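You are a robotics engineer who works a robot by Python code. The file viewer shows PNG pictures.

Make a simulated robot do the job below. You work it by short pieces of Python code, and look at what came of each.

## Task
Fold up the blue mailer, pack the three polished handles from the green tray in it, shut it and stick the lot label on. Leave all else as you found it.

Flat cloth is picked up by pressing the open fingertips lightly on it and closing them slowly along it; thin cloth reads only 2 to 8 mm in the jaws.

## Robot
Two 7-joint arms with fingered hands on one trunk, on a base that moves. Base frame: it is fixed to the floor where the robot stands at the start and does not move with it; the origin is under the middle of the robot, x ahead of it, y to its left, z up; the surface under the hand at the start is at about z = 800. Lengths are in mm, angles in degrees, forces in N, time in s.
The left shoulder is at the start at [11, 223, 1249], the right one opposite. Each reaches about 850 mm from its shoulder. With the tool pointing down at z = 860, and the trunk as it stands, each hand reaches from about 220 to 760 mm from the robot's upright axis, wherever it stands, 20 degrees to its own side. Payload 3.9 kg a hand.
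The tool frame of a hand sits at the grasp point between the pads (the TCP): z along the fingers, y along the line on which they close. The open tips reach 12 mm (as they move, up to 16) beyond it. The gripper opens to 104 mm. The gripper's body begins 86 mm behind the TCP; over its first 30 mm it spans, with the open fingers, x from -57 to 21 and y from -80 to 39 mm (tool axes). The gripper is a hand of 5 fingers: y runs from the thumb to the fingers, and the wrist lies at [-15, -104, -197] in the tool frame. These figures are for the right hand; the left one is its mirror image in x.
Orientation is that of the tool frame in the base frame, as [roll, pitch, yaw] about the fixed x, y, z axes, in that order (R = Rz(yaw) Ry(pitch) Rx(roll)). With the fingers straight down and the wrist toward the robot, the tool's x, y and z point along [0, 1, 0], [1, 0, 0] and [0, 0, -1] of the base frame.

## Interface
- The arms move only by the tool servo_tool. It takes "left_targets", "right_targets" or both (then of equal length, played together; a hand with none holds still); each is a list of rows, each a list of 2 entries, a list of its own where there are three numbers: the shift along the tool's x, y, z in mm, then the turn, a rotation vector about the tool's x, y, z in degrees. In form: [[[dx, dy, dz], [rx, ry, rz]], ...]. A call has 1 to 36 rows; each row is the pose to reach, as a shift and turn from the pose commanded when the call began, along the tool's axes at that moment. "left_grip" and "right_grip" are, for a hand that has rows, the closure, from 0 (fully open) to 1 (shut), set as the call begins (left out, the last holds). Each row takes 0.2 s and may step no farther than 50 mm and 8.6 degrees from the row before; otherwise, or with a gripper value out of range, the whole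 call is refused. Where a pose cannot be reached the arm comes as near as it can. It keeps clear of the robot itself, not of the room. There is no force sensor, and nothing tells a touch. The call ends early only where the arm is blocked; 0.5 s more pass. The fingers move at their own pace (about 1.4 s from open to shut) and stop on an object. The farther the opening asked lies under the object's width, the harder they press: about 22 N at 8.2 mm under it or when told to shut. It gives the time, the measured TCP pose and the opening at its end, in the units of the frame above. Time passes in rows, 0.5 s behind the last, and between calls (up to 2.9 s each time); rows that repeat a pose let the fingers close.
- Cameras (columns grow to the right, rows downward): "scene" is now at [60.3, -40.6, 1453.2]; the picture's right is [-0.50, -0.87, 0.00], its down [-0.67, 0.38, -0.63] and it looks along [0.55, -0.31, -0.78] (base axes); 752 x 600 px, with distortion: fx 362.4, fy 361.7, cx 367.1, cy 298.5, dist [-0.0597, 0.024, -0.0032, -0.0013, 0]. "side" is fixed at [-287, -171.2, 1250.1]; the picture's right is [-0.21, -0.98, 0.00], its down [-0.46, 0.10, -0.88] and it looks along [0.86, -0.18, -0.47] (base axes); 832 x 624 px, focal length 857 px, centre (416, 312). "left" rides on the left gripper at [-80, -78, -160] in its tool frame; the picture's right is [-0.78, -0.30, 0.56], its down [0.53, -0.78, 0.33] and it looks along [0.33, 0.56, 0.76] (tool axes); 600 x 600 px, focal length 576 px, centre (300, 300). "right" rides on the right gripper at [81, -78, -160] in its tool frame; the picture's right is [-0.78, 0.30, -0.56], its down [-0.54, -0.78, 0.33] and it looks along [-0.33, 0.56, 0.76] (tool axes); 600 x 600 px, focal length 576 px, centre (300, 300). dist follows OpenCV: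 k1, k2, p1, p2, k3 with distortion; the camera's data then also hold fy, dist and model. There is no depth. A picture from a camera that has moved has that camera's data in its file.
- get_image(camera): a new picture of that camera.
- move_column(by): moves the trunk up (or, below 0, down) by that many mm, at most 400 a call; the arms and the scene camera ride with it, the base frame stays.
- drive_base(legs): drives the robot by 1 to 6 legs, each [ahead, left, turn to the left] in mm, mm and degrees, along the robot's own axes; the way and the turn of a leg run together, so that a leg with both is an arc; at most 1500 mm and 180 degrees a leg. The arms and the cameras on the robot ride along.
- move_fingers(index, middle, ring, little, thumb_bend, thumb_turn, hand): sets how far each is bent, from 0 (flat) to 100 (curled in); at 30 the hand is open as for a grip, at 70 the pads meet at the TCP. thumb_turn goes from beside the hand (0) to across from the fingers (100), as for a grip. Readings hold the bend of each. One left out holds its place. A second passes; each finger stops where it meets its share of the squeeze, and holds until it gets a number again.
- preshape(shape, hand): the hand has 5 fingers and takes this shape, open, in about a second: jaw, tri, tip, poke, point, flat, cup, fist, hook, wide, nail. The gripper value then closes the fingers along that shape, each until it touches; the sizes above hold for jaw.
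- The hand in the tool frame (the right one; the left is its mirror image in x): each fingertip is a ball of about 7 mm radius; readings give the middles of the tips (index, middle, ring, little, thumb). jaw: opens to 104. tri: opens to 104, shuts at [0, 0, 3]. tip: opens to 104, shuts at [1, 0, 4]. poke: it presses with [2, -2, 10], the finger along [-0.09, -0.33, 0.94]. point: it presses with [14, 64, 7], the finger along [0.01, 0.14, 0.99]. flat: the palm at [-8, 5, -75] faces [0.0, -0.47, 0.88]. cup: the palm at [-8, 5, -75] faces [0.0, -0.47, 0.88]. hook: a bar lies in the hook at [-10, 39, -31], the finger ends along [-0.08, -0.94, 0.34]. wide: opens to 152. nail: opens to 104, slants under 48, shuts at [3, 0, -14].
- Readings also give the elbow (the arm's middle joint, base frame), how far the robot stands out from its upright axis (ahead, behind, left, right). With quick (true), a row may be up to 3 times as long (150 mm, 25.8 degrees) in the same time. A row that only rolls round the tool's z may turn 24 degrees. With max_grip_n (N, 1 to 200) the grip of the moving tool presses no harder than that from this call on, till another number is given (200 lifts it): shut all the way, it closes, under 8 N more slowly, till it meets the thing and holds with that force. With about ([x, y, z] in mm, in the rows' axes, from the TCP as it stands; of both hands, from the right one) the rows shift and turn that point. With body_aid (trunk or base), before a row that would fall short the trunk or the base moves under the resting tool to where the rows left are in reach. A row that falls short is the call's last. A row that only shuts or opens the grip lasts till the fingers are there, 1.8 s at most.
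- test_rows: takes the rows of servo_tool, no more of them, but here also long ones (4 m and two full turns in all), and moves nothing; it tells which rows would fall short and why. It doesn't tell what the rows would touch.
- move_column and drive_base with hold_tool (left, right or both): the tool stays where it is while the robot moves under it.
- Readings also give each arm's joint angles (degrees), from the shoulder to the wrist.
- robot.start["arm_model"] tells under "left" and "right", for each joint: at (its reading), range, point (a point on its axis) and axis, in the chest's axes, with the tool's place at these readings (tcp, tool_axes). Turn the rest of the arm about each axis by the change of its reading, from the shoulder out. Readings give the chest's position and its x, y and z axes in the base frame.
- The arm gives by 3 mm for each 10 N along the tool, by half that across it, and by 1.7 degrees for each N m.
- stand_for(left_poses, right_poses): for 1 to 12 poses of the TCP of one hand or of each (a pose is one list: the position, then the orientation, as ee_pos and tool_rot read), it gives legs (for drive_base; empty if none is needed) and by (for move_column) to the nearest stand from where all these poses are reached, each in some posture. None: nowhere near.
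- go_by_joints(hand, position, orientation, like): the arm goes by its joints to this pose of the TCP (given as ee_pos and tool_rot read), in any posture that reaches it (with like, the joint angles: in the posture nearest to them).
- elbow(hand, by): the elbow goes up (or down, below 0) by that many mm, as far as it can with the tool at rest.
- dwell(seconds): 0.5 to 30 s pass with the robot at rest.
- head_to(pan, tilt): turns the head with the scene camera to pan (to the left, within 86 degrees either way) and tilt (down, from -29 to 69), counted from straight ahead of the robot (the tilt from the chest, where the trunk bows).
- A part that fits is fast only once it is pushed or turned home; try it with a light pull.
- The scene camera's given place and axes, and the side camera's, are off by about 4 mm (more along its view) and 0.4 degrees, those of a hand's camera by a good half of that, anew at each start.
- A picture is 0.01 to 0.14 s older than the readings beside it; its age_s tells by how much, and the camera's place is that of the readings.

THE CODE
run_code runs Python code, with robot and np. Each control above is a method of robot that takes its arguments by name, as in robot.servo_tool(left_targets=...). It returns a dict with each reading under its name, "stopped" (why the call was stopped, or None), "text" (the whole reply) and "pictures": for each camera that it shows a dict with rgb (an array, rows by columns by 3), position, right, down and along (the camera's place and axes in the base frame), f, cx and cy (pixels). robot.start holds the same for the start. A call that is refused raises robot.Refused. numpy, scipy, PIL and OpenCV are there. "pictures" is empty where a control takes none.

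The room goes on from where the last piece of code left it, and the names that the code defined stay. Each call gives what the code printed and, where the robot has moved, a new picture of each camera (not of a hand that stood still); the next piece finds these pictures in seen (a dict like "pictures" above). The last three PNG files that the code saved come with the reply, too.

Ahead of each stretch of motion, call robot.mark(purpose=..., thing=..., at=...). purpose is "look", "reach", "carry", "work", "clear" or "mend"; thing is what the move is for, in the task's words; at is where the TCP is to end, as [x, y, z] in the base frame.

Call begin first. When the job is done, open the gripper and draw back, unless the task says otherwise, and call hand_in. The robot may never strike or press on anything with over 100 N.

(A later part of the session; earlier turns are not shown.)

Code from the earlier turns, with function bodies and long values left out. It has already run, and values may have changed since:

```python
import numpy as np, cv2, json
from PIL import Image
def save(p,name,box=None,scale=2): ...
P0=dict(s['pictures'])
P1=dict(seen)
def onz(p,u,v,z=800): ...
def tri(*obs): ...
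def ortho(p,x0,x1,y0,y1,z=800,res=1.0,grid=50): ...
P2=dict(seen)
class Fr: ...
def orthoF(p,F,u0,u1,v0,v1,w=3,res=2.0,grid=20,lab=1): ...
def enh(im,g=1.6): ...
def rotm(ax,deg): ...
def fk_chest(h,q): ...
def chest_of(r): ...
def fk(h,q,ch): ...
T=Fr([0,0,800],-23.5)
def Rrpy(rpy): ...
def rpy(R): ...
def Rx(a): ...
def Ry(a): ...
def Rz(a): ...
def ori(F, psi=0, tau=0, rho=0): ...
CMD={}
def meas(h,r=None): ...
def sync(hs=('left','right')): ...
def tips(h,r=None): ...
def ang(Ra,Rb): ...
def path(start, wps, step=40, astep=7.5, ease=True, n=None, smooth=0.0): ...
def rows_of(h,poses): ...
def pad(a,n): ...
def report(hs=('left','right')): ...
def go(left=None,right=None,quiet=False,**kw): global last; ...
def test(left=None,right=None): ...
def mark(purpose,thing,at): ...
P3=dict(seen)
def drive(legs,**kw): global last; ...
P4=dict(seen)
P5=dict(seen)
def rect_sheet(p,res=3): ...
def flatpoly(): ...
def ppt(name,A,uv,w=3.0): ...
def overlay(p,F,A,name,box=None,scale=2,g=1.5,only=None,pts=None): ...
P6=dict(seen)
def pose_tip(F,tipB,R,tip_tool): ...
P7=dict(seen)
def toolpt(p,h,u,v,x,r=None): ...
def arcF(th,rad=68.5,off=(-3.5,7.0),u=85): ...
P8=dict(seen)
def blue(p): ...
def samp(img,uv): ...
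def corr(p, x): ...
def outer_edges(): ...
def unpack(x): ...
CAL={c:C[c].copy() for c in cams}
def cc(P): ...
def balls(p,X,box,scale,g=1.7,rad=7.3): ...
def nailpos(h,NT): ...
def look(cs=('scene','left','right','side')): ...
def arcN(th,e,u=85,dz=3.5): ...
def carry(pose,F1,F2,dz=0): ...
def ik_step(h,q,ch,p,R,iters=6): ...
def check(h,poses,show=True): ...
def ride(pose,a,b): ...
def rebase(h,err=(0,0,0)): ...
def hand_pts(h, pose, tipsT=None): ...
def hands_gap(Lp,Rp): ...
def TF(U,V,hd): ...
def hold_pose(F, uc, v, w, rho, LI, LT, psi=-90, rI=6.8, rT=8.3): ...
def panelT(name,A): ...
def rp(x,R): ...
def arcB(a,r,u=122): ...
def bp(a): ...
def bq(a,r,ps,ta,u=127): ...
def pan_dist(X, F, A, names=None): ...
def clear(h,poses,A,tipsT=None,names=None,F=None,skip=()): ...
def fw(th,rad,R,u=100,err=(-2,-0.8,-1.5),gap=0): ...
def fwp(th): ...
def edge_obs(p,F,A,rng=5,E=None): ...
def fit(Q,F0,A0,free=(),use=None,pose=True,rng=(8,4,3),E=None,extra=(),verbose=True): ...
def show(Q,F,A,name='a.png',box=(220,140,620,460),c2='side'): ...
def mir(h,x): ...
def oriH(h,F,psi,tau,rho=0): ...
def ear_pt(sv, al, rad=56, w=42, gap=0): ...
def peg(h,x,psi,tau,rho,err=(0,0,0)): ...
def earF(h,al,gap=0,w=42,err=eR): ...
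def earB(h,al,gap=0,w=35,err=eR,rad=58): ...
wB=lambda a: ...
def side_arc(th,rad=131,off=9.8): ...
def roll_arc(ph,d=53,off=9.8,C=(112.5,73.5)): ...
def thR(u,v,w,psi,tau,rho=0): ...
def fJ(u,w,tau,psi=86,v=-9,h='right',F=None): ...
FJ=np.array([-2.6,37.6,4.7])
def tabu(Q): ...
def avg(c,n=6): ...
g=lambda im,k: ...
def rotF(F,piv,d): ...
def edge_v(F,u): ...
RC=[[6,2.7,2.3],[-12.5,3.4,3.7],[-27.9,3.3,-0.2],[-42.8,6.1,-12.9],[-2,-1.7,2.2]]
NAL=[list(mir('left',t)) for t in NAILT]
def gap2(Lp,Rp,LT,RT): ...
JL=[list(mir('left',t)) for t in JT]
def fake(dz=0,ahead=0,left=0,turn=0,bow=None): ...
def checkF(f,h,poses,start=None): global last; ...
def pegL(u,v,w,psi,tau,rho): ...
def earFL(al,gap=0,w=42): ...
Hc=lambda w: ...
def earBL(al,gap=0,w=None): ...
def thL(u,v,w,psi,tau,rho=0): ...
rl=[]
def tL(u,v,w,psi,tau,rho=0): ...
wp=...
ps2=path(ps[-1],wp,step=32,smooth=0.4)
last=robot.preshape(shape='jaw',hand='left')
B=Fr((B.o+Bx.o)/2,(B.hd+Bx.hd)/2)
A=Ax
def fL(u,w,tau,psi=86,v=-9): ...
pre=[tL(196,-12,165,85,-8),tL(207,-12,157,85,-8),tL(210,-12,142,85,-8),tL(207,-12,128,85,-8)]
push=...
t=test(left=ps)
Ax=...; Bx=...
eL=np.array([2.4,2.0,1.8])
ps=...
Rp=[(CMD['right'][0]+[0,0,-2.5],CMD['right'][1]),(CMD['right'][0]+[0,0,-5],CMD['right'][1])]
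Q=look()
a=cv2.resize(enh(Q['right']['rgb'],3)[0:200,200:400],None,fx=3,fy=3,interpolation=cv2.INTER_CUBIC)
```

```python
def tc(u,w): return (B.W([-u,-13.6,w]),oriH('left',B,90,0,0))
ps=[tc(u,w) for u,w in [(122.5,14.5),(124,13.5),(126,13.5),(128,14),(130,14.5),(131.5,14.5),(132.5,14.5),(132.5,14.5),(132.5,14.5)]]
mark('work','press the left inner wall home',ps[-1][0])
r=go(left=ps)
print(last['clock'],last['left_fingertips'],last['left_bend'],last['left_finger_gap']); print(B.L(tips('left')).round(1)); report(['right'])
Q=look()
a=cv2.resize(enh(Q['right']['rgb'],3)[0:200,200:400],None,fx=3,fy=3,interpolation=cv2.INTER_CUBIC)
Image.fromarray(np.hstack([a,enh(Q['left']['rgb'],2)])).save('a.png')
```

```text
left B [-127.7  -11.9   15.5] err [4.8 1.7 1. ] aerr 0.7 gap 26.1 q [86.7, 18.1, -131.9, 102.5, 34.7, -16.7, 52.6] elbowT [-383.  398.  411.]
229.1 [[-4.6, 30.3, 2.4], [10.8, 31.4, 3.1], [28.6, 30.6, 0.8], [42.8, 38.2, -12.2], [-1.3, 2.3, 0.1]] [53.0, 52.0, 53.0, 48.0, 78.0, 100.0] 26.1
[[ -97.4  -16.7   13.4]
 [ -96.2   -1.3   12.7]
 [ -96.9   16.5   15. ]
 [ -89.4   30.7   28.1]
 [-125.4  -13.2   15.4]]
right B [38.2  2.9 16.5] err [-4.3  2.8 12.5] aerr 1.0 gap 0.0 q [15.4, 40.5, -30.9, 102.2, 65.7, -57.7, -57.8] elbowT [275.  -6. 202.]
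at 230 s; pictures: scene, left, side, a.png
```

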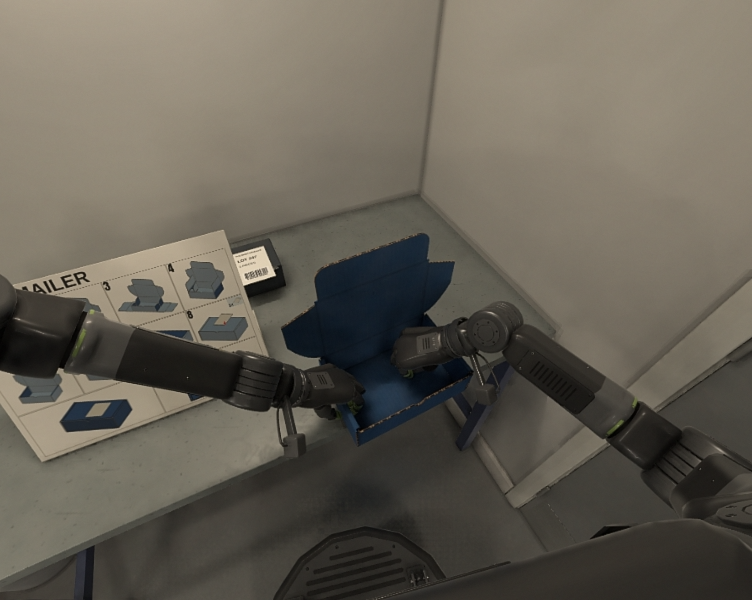

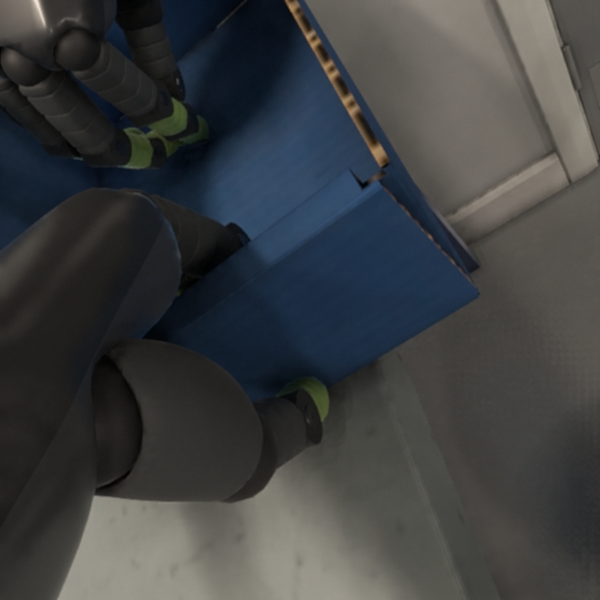

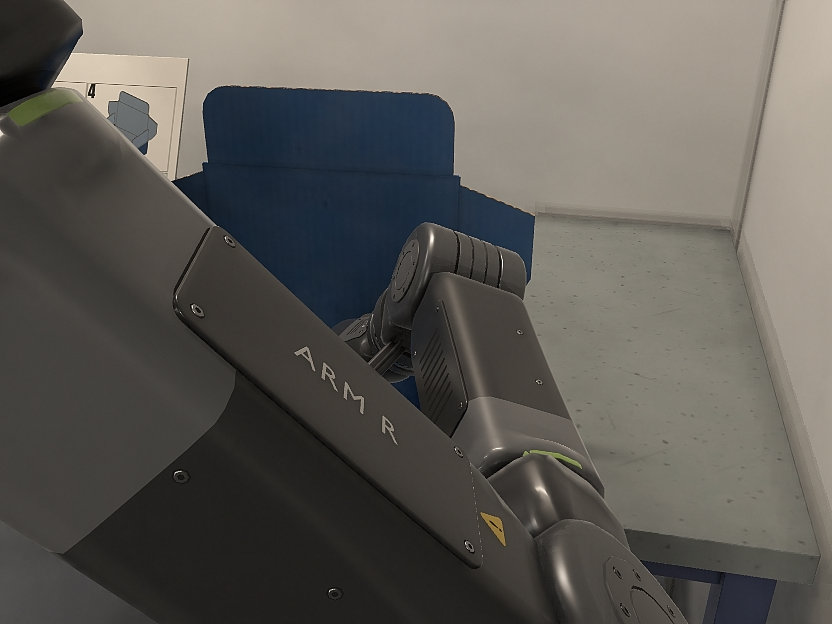

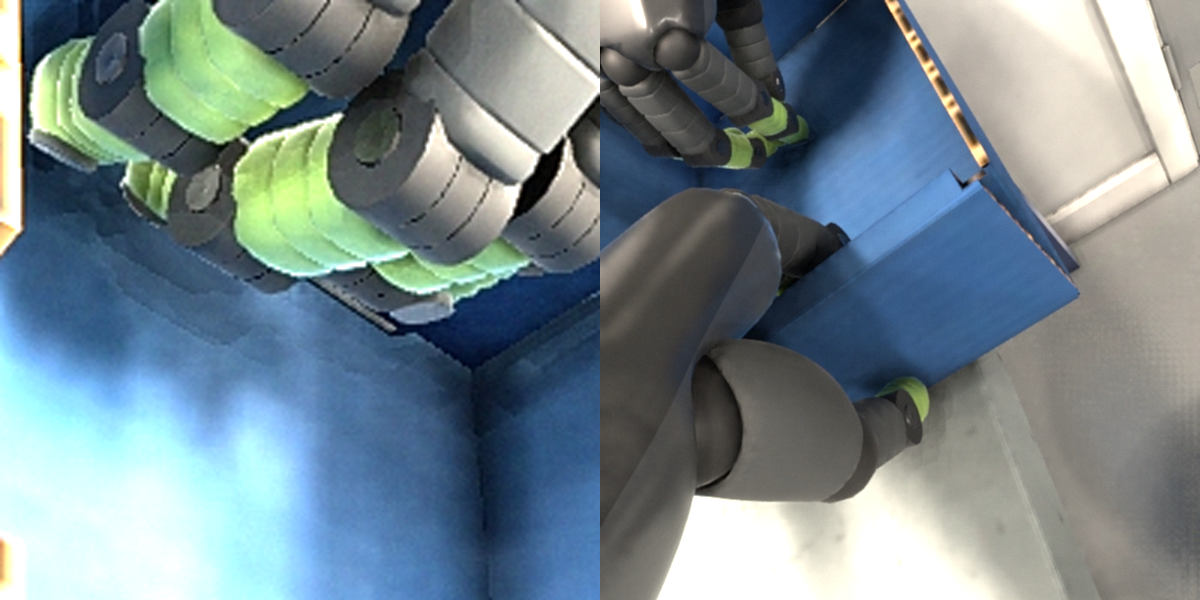

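```python
ps=[tc(u,w) for u,w in [(134.5,14.5),(136.5,14.5),(138,14.5),(139,14.5),(139,14.5)]]
r=go(left=ps)
print(last['clock'],last['left_fingertips'],last['left_bend'],last['left_finger_gap']); print(B.L(tips('left')).round(1)); report(['right'])
Q=look()
a=cv2.resize(enh(Q['right']['rgb'],3)[0:200,200:400],None,fx=3,fy=3,interpolation=cv2.INTER_CUBIC)
Image.fromarray(np.hstack([a,enh(Q['left']['rgb'],2)])).save('a.png')
```

```text
left B [-134.   -12.6   15.9] err [5.  1.  1.4] aerr 0.5 gap 17.7 q [87.3, 18.6, -132.6, 103.1, 35.0, -16.4, 52.2] elbowT [-386.  396.  412.]
231.1 [[-6.3, 25.2, 3.1], [11.1, 26.7, 3.3], [28.0, 27.8, -1.2], [41.9, 36.1, -11.6], [-1.5, 6.6, -0.5]] [56.0, 55.0, 56.0, 50.0, 72.0, 100.0] 17.7
[[-108.8  -19.1   12.9]
 [-107.2   -1.7   12.7]
 [-106.    15.2   17.1]
 [ -97.6   29.    27.5]
 [-127.4  -14.2   16.4]]
right B [38.4  2.9 16.6] err [-4.2  2.7 12.6] aerr 1.1 gap 0.0 q [15.4, 40.5, -30.9, 102.2, 65.8, -57.7, -57.8] elbowT [275.  -6. 202.]
at 231 s; pictures: scene, left, side, a.png
```

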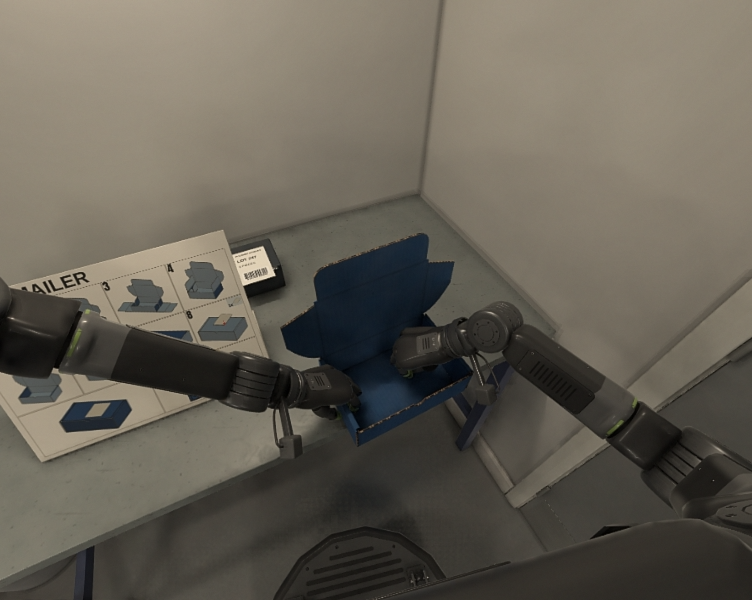

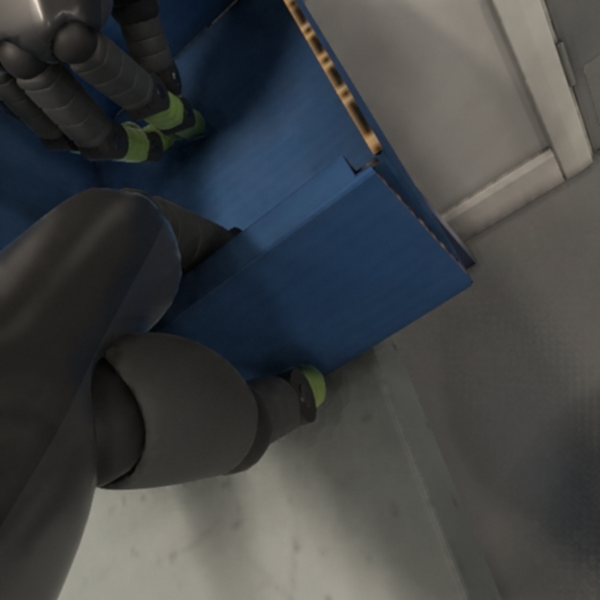

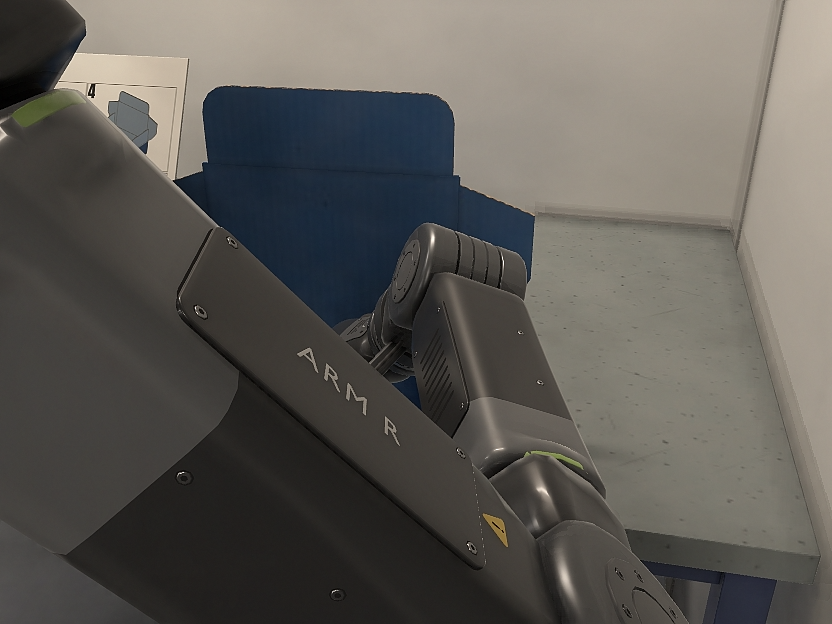

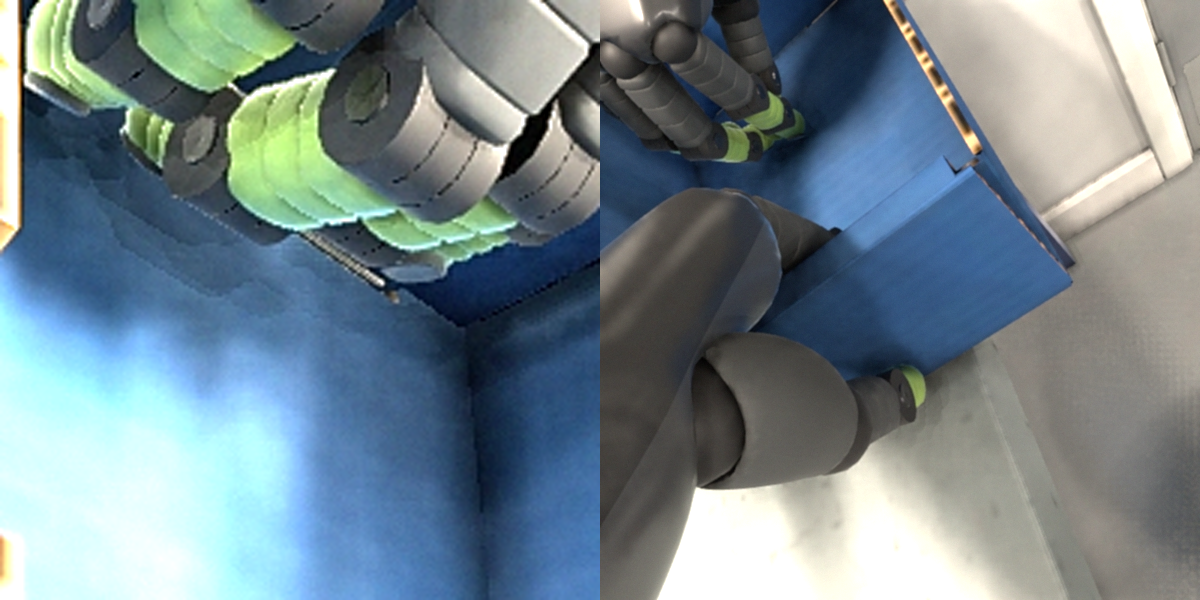

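```python
for i,Pn in enumerate([P0,P1,P2,P3,P4,P5,P6,P7,P8]):
    try: print(i,list(Pn.keys())[:6], [ (c,np.round(Pn[c]['position']),np.round(Pn[c]['along'],2)) for c in Pn if c=='scene'] if 'rgb' not in Pn else (np.round(Pn['position']),np.round(Pn['along'],2)))
    except Exception as e: print(i,e)
g=lambda P:(P['scene'] if 'scene' in P else P)
save(enh(g(P1)['rgb'],1.4),'a.png',None,2); save(enh(g(P2)['rgb'],1.4),'b.png',None,2)
```

```text
0 ['scene', 'right', 'left', 'side'] [('scene', array([  60.,  -41., 1453.]), array([ 0.55, -0.31, -0.78]))]
1 ['scene', 'right', 'left', 'side'] [('scene', array([  61.,   45., 1461.]), array([ 0.58,  0.41, -0.71]))]
2 ['scene', 'right', 'left', 'side'] [('scene', array([   2.,   90., 1488.]), array([ 0.08,  0.88, -0.47]))]
3 ['scene', 'right', 'left', 'side'] [('scene', array([  77.,  -17., 1466.]), array([ 0.73, -0.13, -0.67]))]
4 ['scene', 'right', 'left', 'side'] [('scene', array([ 125.,   94., 1465.]), array([ 0.73, -0.13, -0.67]))]
5 ['scene', 'right', 'left', 'side'] [('scene', array([ 149.,   32., 1456.]), array([ 0.43, -0.5 , -0.75]))]
6 ['scene', 'right', 'left', 'side'] [('scene', array([ 175.,   12., 1338.]), array([ 0.39, -0.47, -0.79]))]
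7 ['scene', 'right', 'left', 'side'] [('scene', array([ 174.,   11., 1338.]), array([ 0.39, -0.47, -0.79]))]
8 ['scene', 'right', 'left', 'side'] [('scene', array([ 175.,   12., 1338.]), array([ 0.39, -0.47, -0.79]))]
at 231 s; pictures: a.png, b.png
```

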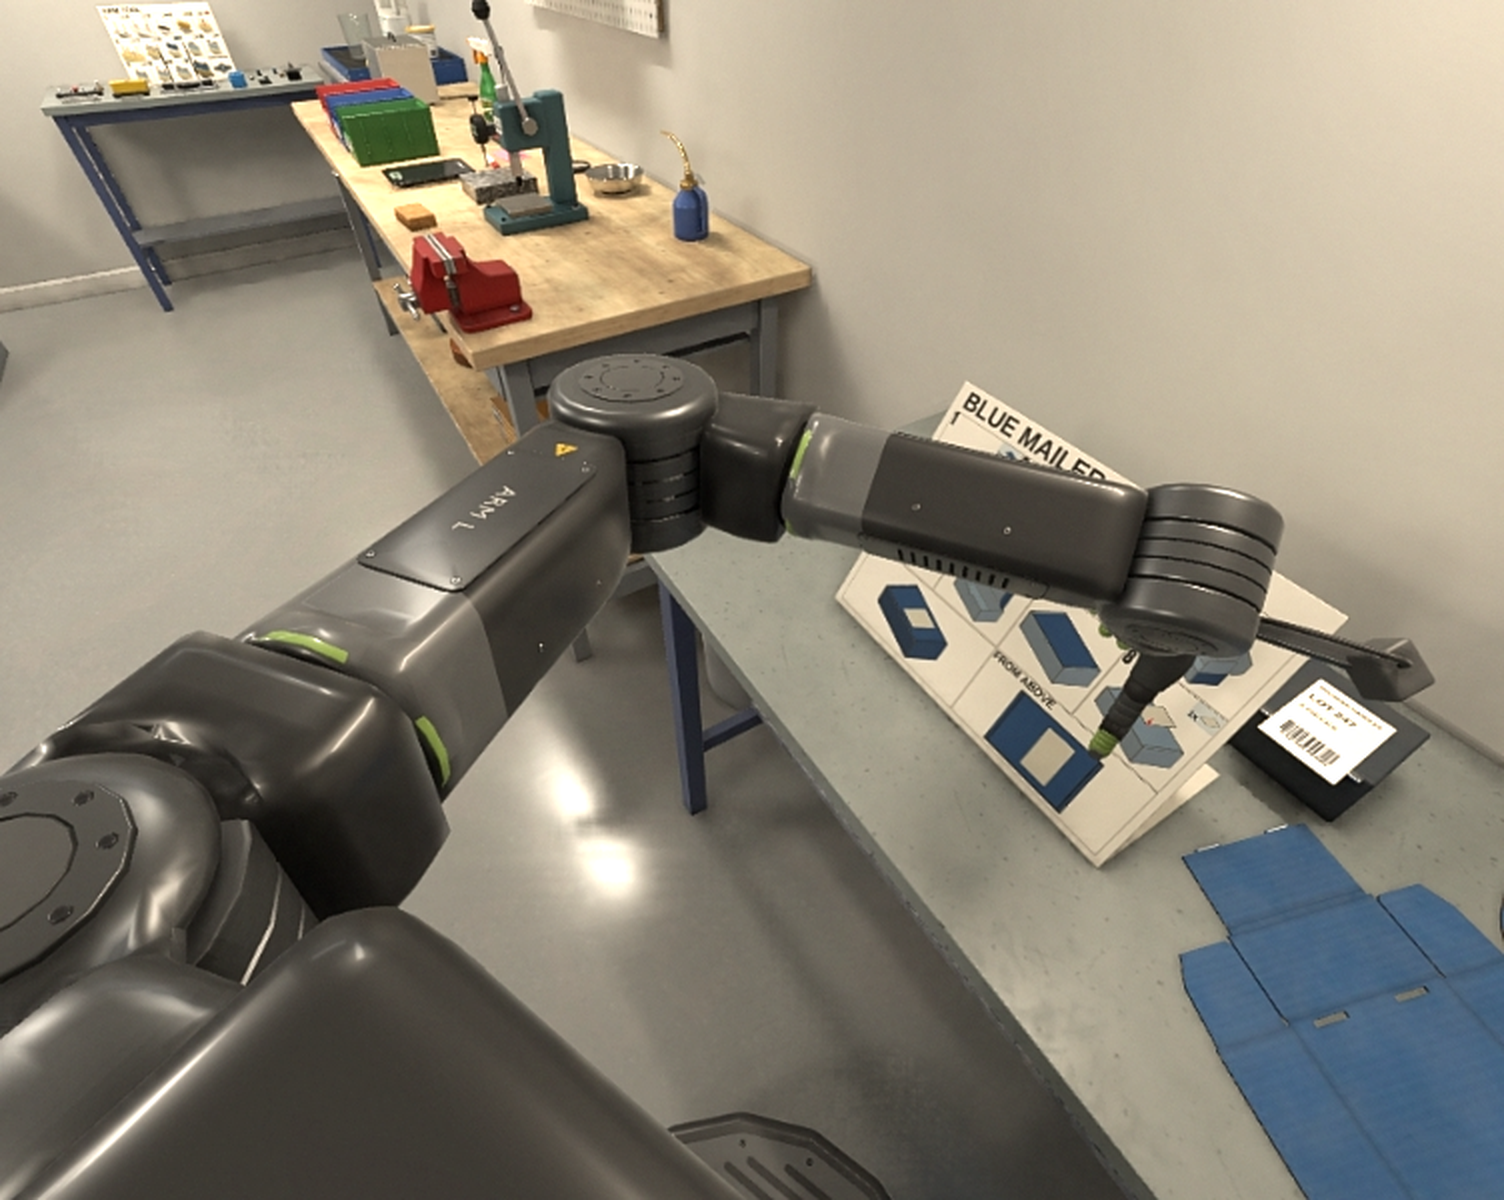

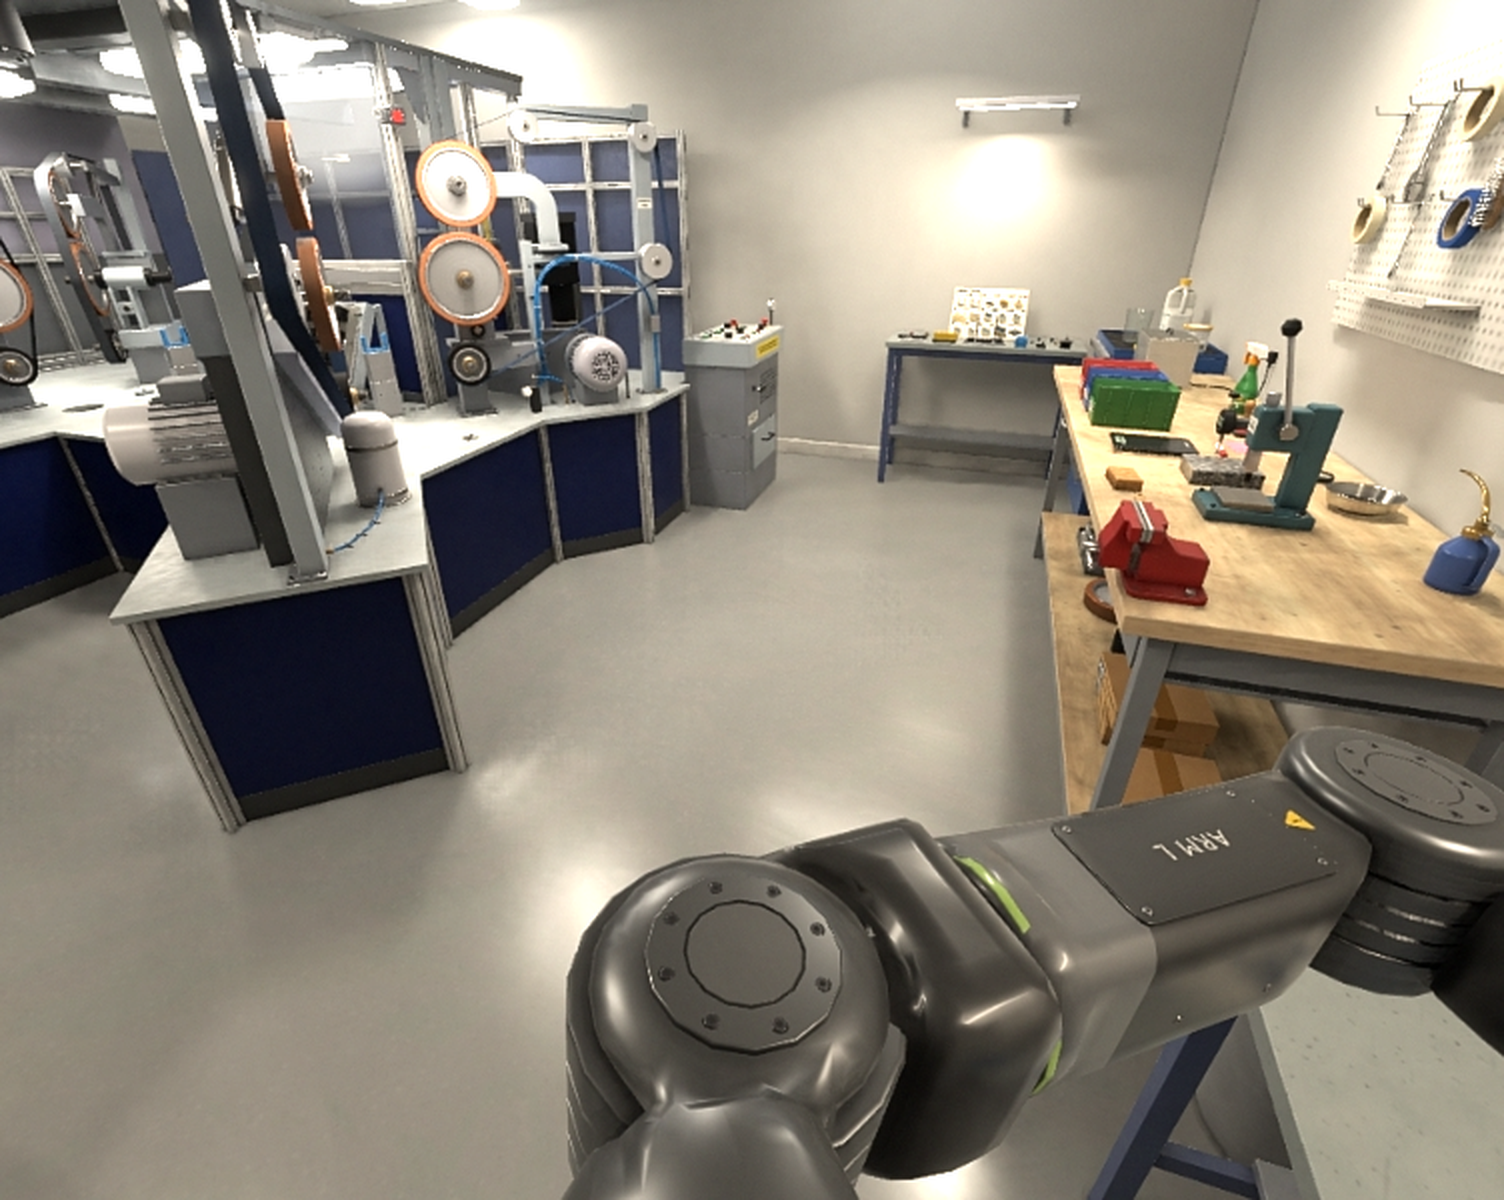

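```python
p1=corr(P1['scene'],CAL['scene']) if False else P1['scene']; p2=P2['scene']
a=cv2.resize(enh(p1['rgb'],1.5)[0:200,130:420],None,fx=4,fy=4,interpolation=cv2.INTER_CUBIC); Image.fromarray(a).save('a.png')
b=cv2.resize(enh(p2['rgb'],1.5)[130:350,500:752],None,fx=4.5,fy=4.5,interpolation=cv2.INTER_CUBIC); Image.fromarray(b).save('b.png')
# floor points: bench legs, cell corner
for nm,uv in [('far bench leg',(1037/2,557/2)),('cell corner R',(458/2,771/2)),('cell corner L',(230/2,832/2)),('cell2',(452/2,645/2)),('cell3',(560/2,562/2)),('cell4',(650/2,543/2)),('cabinet',(745/2,508/2)),('far table leg',(880/2,482/2))]:
    print(nm,T.L(onz(p2,*uv,0))[:2].round())
print('near bench leg',T.L(onz(p1,582/2,660/2,0))[:2].round(),'table leg',T.L(onz(p1,695/2,812/2,0))[:2].round())
for z in (850,880,900,920):
    print(z,'corner',T.L(onz(p1,473/2,352/2,z))[:2].round(),T.L(onz(p2,1117/2,613/2,z))[:2].round(),'back corner',T.L(onz(p1,811/2,268/2,z))[:2].round(),'far corner',T.L(onz(p2,1054/2,366/2,z))[:2].round(),'bin',T.L(onz(p2,1092/2,425/2,z))[:2].round(),T.L(onz(p2,1171/2,430/2,z))[:2].round())
```

```text
far bench leg [-3589.   363.]
cell corner R [-1406. -1366.]
cell corner L [ -984. -1811.]
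cell2 [-2014. -1851.]
cell3 [-2823. -1840.]
cell4 [-3166. -1518.]
cabinet [-3785. -1206.]
far table leg [-4475.  -538.]
near bench leg [-1318.   329.] table leg [-781.  368.]
850 corner [-1373.   277.] [-1373.   268.] back corner [-1368.  1032.] far corner [-3938.   305.] bin [-2799.   364.] [-2818.   618.]
880 corner [-1308.   265.] [-1312.   254.] back corner [-1304.   983.] far corner [-3757.   289.] bin [-2671.   345.] [-2689.   588.]
900 corner [-1266.   258.] [-1272.   244.] back corner [-1261.   950.] far corner [-3636.   278.] bin [-2586.   332.] [-2604.   567.]
920 corner [-1223.   250.] [-1231.   235.] back corner [-1219.   918.] far corner [-3515.   268.] bin [-2501.   320.] [-2518.   547.]
at 231 s; pictures: a.png, b.png
```

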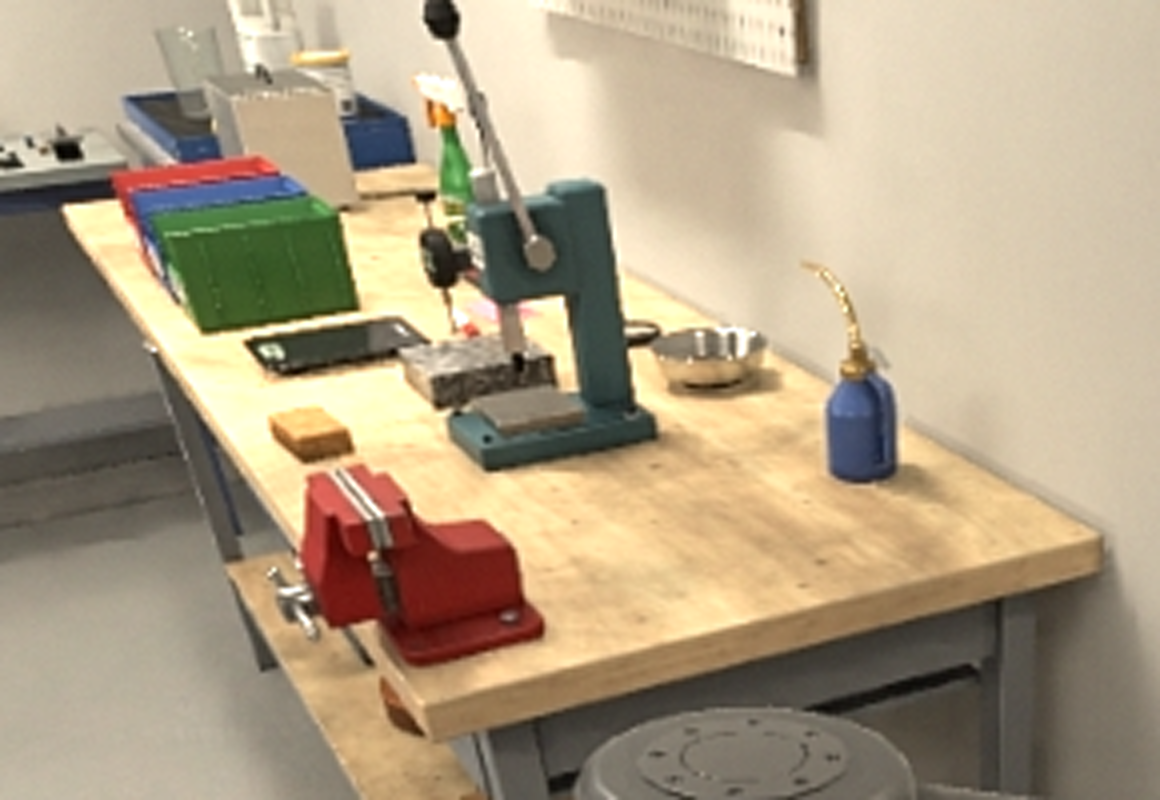

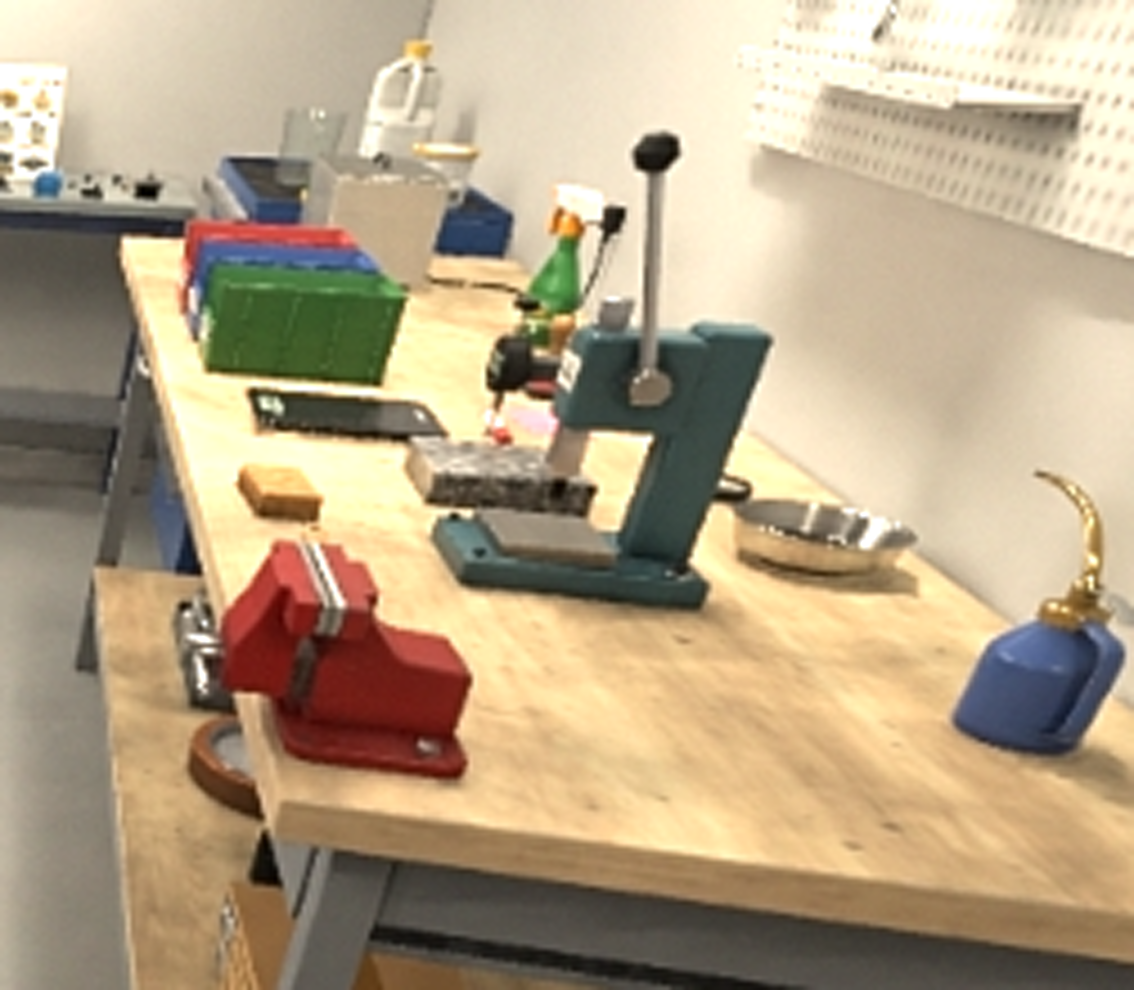

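```python
mark('look','green tray',meas('left')[0])
last=robot.head_to(pan=-86,tilt=22)
S1=look(('scene',))['scene']
save(enh(S1['rgb'],1.4),'a.png',None,2)
```

```text
at 233 s; pictures: scene, side, a.png
```

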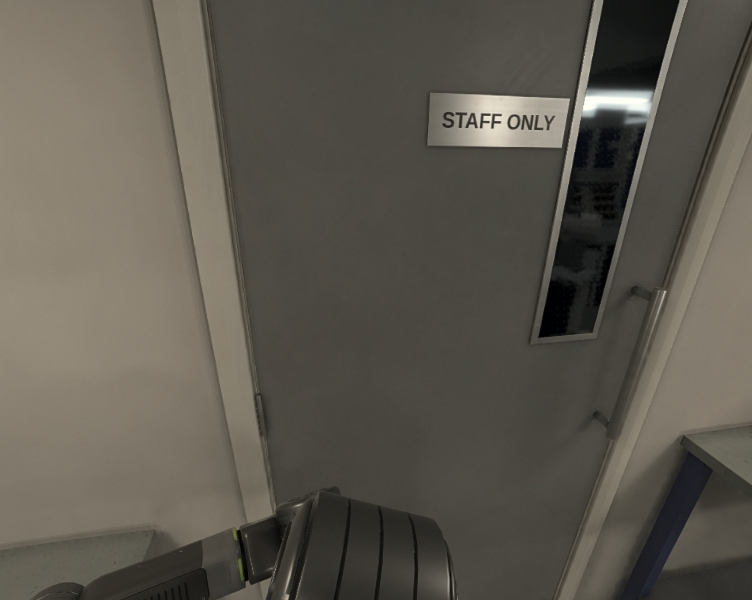

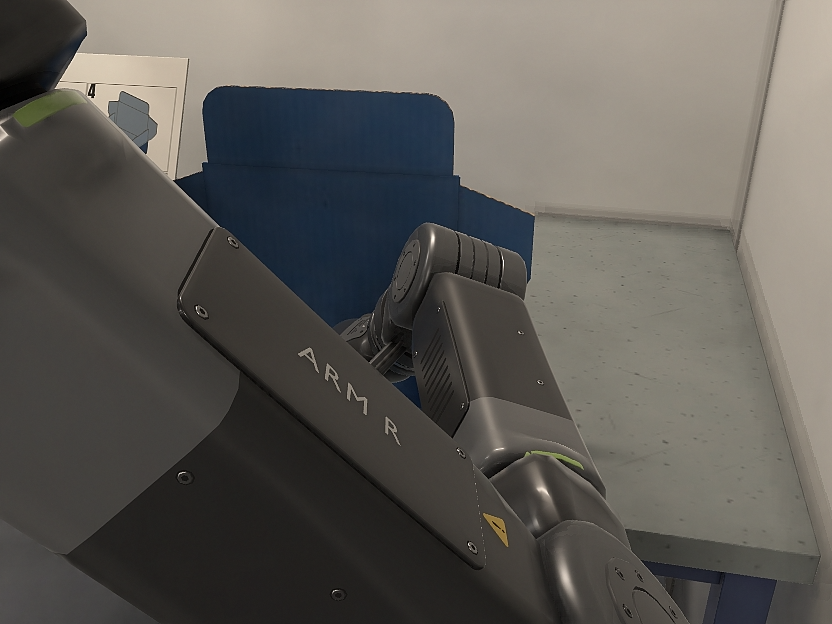

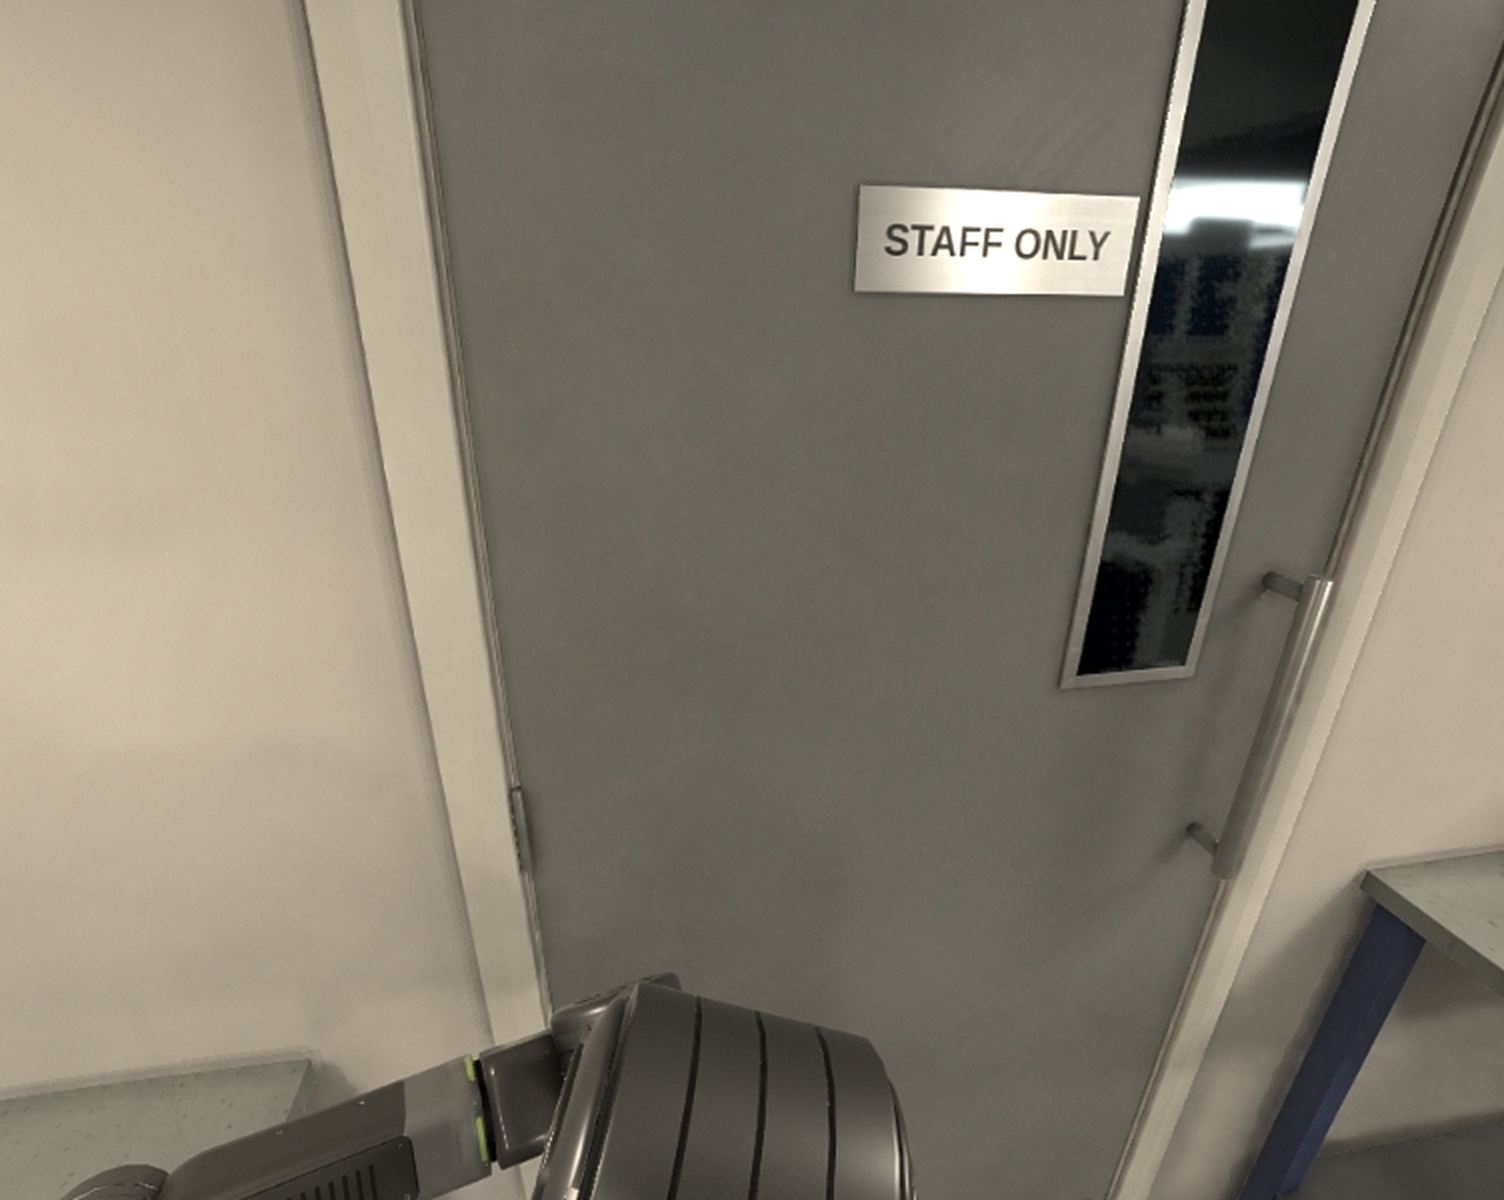

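```python
print('rear table corner',T.L(onz(S1,1365/2,872/2,800)).round(),T.L(onz(S1,751,945/2,800)).round(),T.L(onz(S1,751,852/2,800)).round())
last=robot.head_to(pan=2,tilt=50)
Bn=TF(27,401,-23.5); print(Bn.o,Bn.hd,B.o,B.hd)
Bc=Fr(B.o-2*B.u,B.hd)
def moved(ps,F0,F1,t=1.0):
    Ft=Fr(F0.o+(F1.o-F0.o)*t,F0.hd+(F1.hd-F0.hd)*t); return (Ft.W(F0.L(ps[0])),Ft.R@F0.R.T@ps[1])
l0=tc(136.5,15)
Lp=[tc(138,14.7),l0,l0,l0]+[moved(l0,Bc,Bn,t) for t in (0.08,0.27,0.5,0.73,0.92,1.0)]
Rp=path(CMD['right'],[(B.W([43,0,60]),ori(B,62,-2,-14)),(B.W([48,-6,112]),ori(B,58,-4,-11)),(B.W([70,-30,150]),ori(B,45,-8,-4))],n=10,smooth=0.4)
Rp=[Hc(22),Hc(55),(B.W([46,-3,92]),ori(B,60,-3,-13))]+path((B.W([46,-3,92]),ori(B,60,-3,-13)),[(B.W([50,-8,120]),ori(B,57,-4,-10)),(B.W([70,-20,145]),ori(B,48,-8,-5))],n=5)
check('left',Lp); check('right',Rp); print(hands_gap(Lp,Rp))
mark('carry','mailer: back onto the table',Lp[-1][0])
r=go(left=Lp,right=Rp)
print(last['left_fingertips'],last['left_finger_gap'])
Q=look()
A=dict(A,outL=90,rollL=180,topL=90,inL=90,earFL=90,earBL=90,back=89,front=87)
Bx,Ax=fit(Q,Bn,A,free=('back','front','lid'),use=['scene','right','left','side'],rng=(12,8,4,3))
print(T.L(Bx.o),Bx.hd)
Image.fromarray(np.hstack([overlay(Q['scene'],Bx,Ax,None,(250,170,550,450),600/280,2)[:600],overlay(Q['right'],Bx,Ax,None,None,1,2),overlay(Q['left'],Bx,Ax,None,None,1,2)])).save('a.png')
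```

```text
rear table corner [ 501. -977.    0.] [  374. -1020.     0.] [  499. -1202.     0.]
[ 356.97486497 -184.65899865  798.41362581] -23.5 [ 301.81317809 -210.24624733  798.41362581] -20.903462788666637
left elbowT end [-402.  395.  447.] max U -391 worst U -60 min z 412 wrist maxU -168 reach 422..440
   q end [  94.   20. -142.   99.   38.   -3.   49.] min [  87.   19. -142.   99.   34.  -18.   49.] max [  94.   20. -132.  103.   38.   -3.   53.]
right elbowT end [318. -23. 247.] max U 318 worst U 380 min z 206 wrist maxU 244 reach 373..427
   q end [ 16.  51. -18. 115.  77. -67. -36.] min [ 16.  41. -31. 102.  66. -68. -58.] max [ 20.  51. -18. 115.  77. -59. -36.]
(67, 'row', 0, (16, 15))
left B [-173.6   36.8   17.2] err [5.  1.9 2.2] aerr 0.6 gap 10.7 q [93.7, 20.5, -142.1, 98.9, 38.0, -2.6, 49.0] elbowT [-401.  395.  444.]
right B [ 69.7 -19.3 144.1] err [-0.3  0.7 -0.9] aerr 0.1 gap 0.0 q [16.5, 51.1, -18.3, 115.5, 76.9, -66.3, -35.4] elbowT [319. -24. 247.]
[[-5.3, 24.1, 3.5], [11.1, 22.6, 2.3], [26.7, 21.3, -2.2], [41.8, 27.4, -12.1], [-1.6, 5.3, 2.8]] 10.7
shift [-0.33  5.62  7.16] {'back': 85.3, 'front': 92.4, 'lid': 2.4} {'scene': 112, 'right': 26, 'left': 28, 'side': 27} med 0.93
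[ 26.67097547 406.62083199  -1.58637419] -16.337543015174752
at 237 s; pictures: scene, right, left, side, a.png
```

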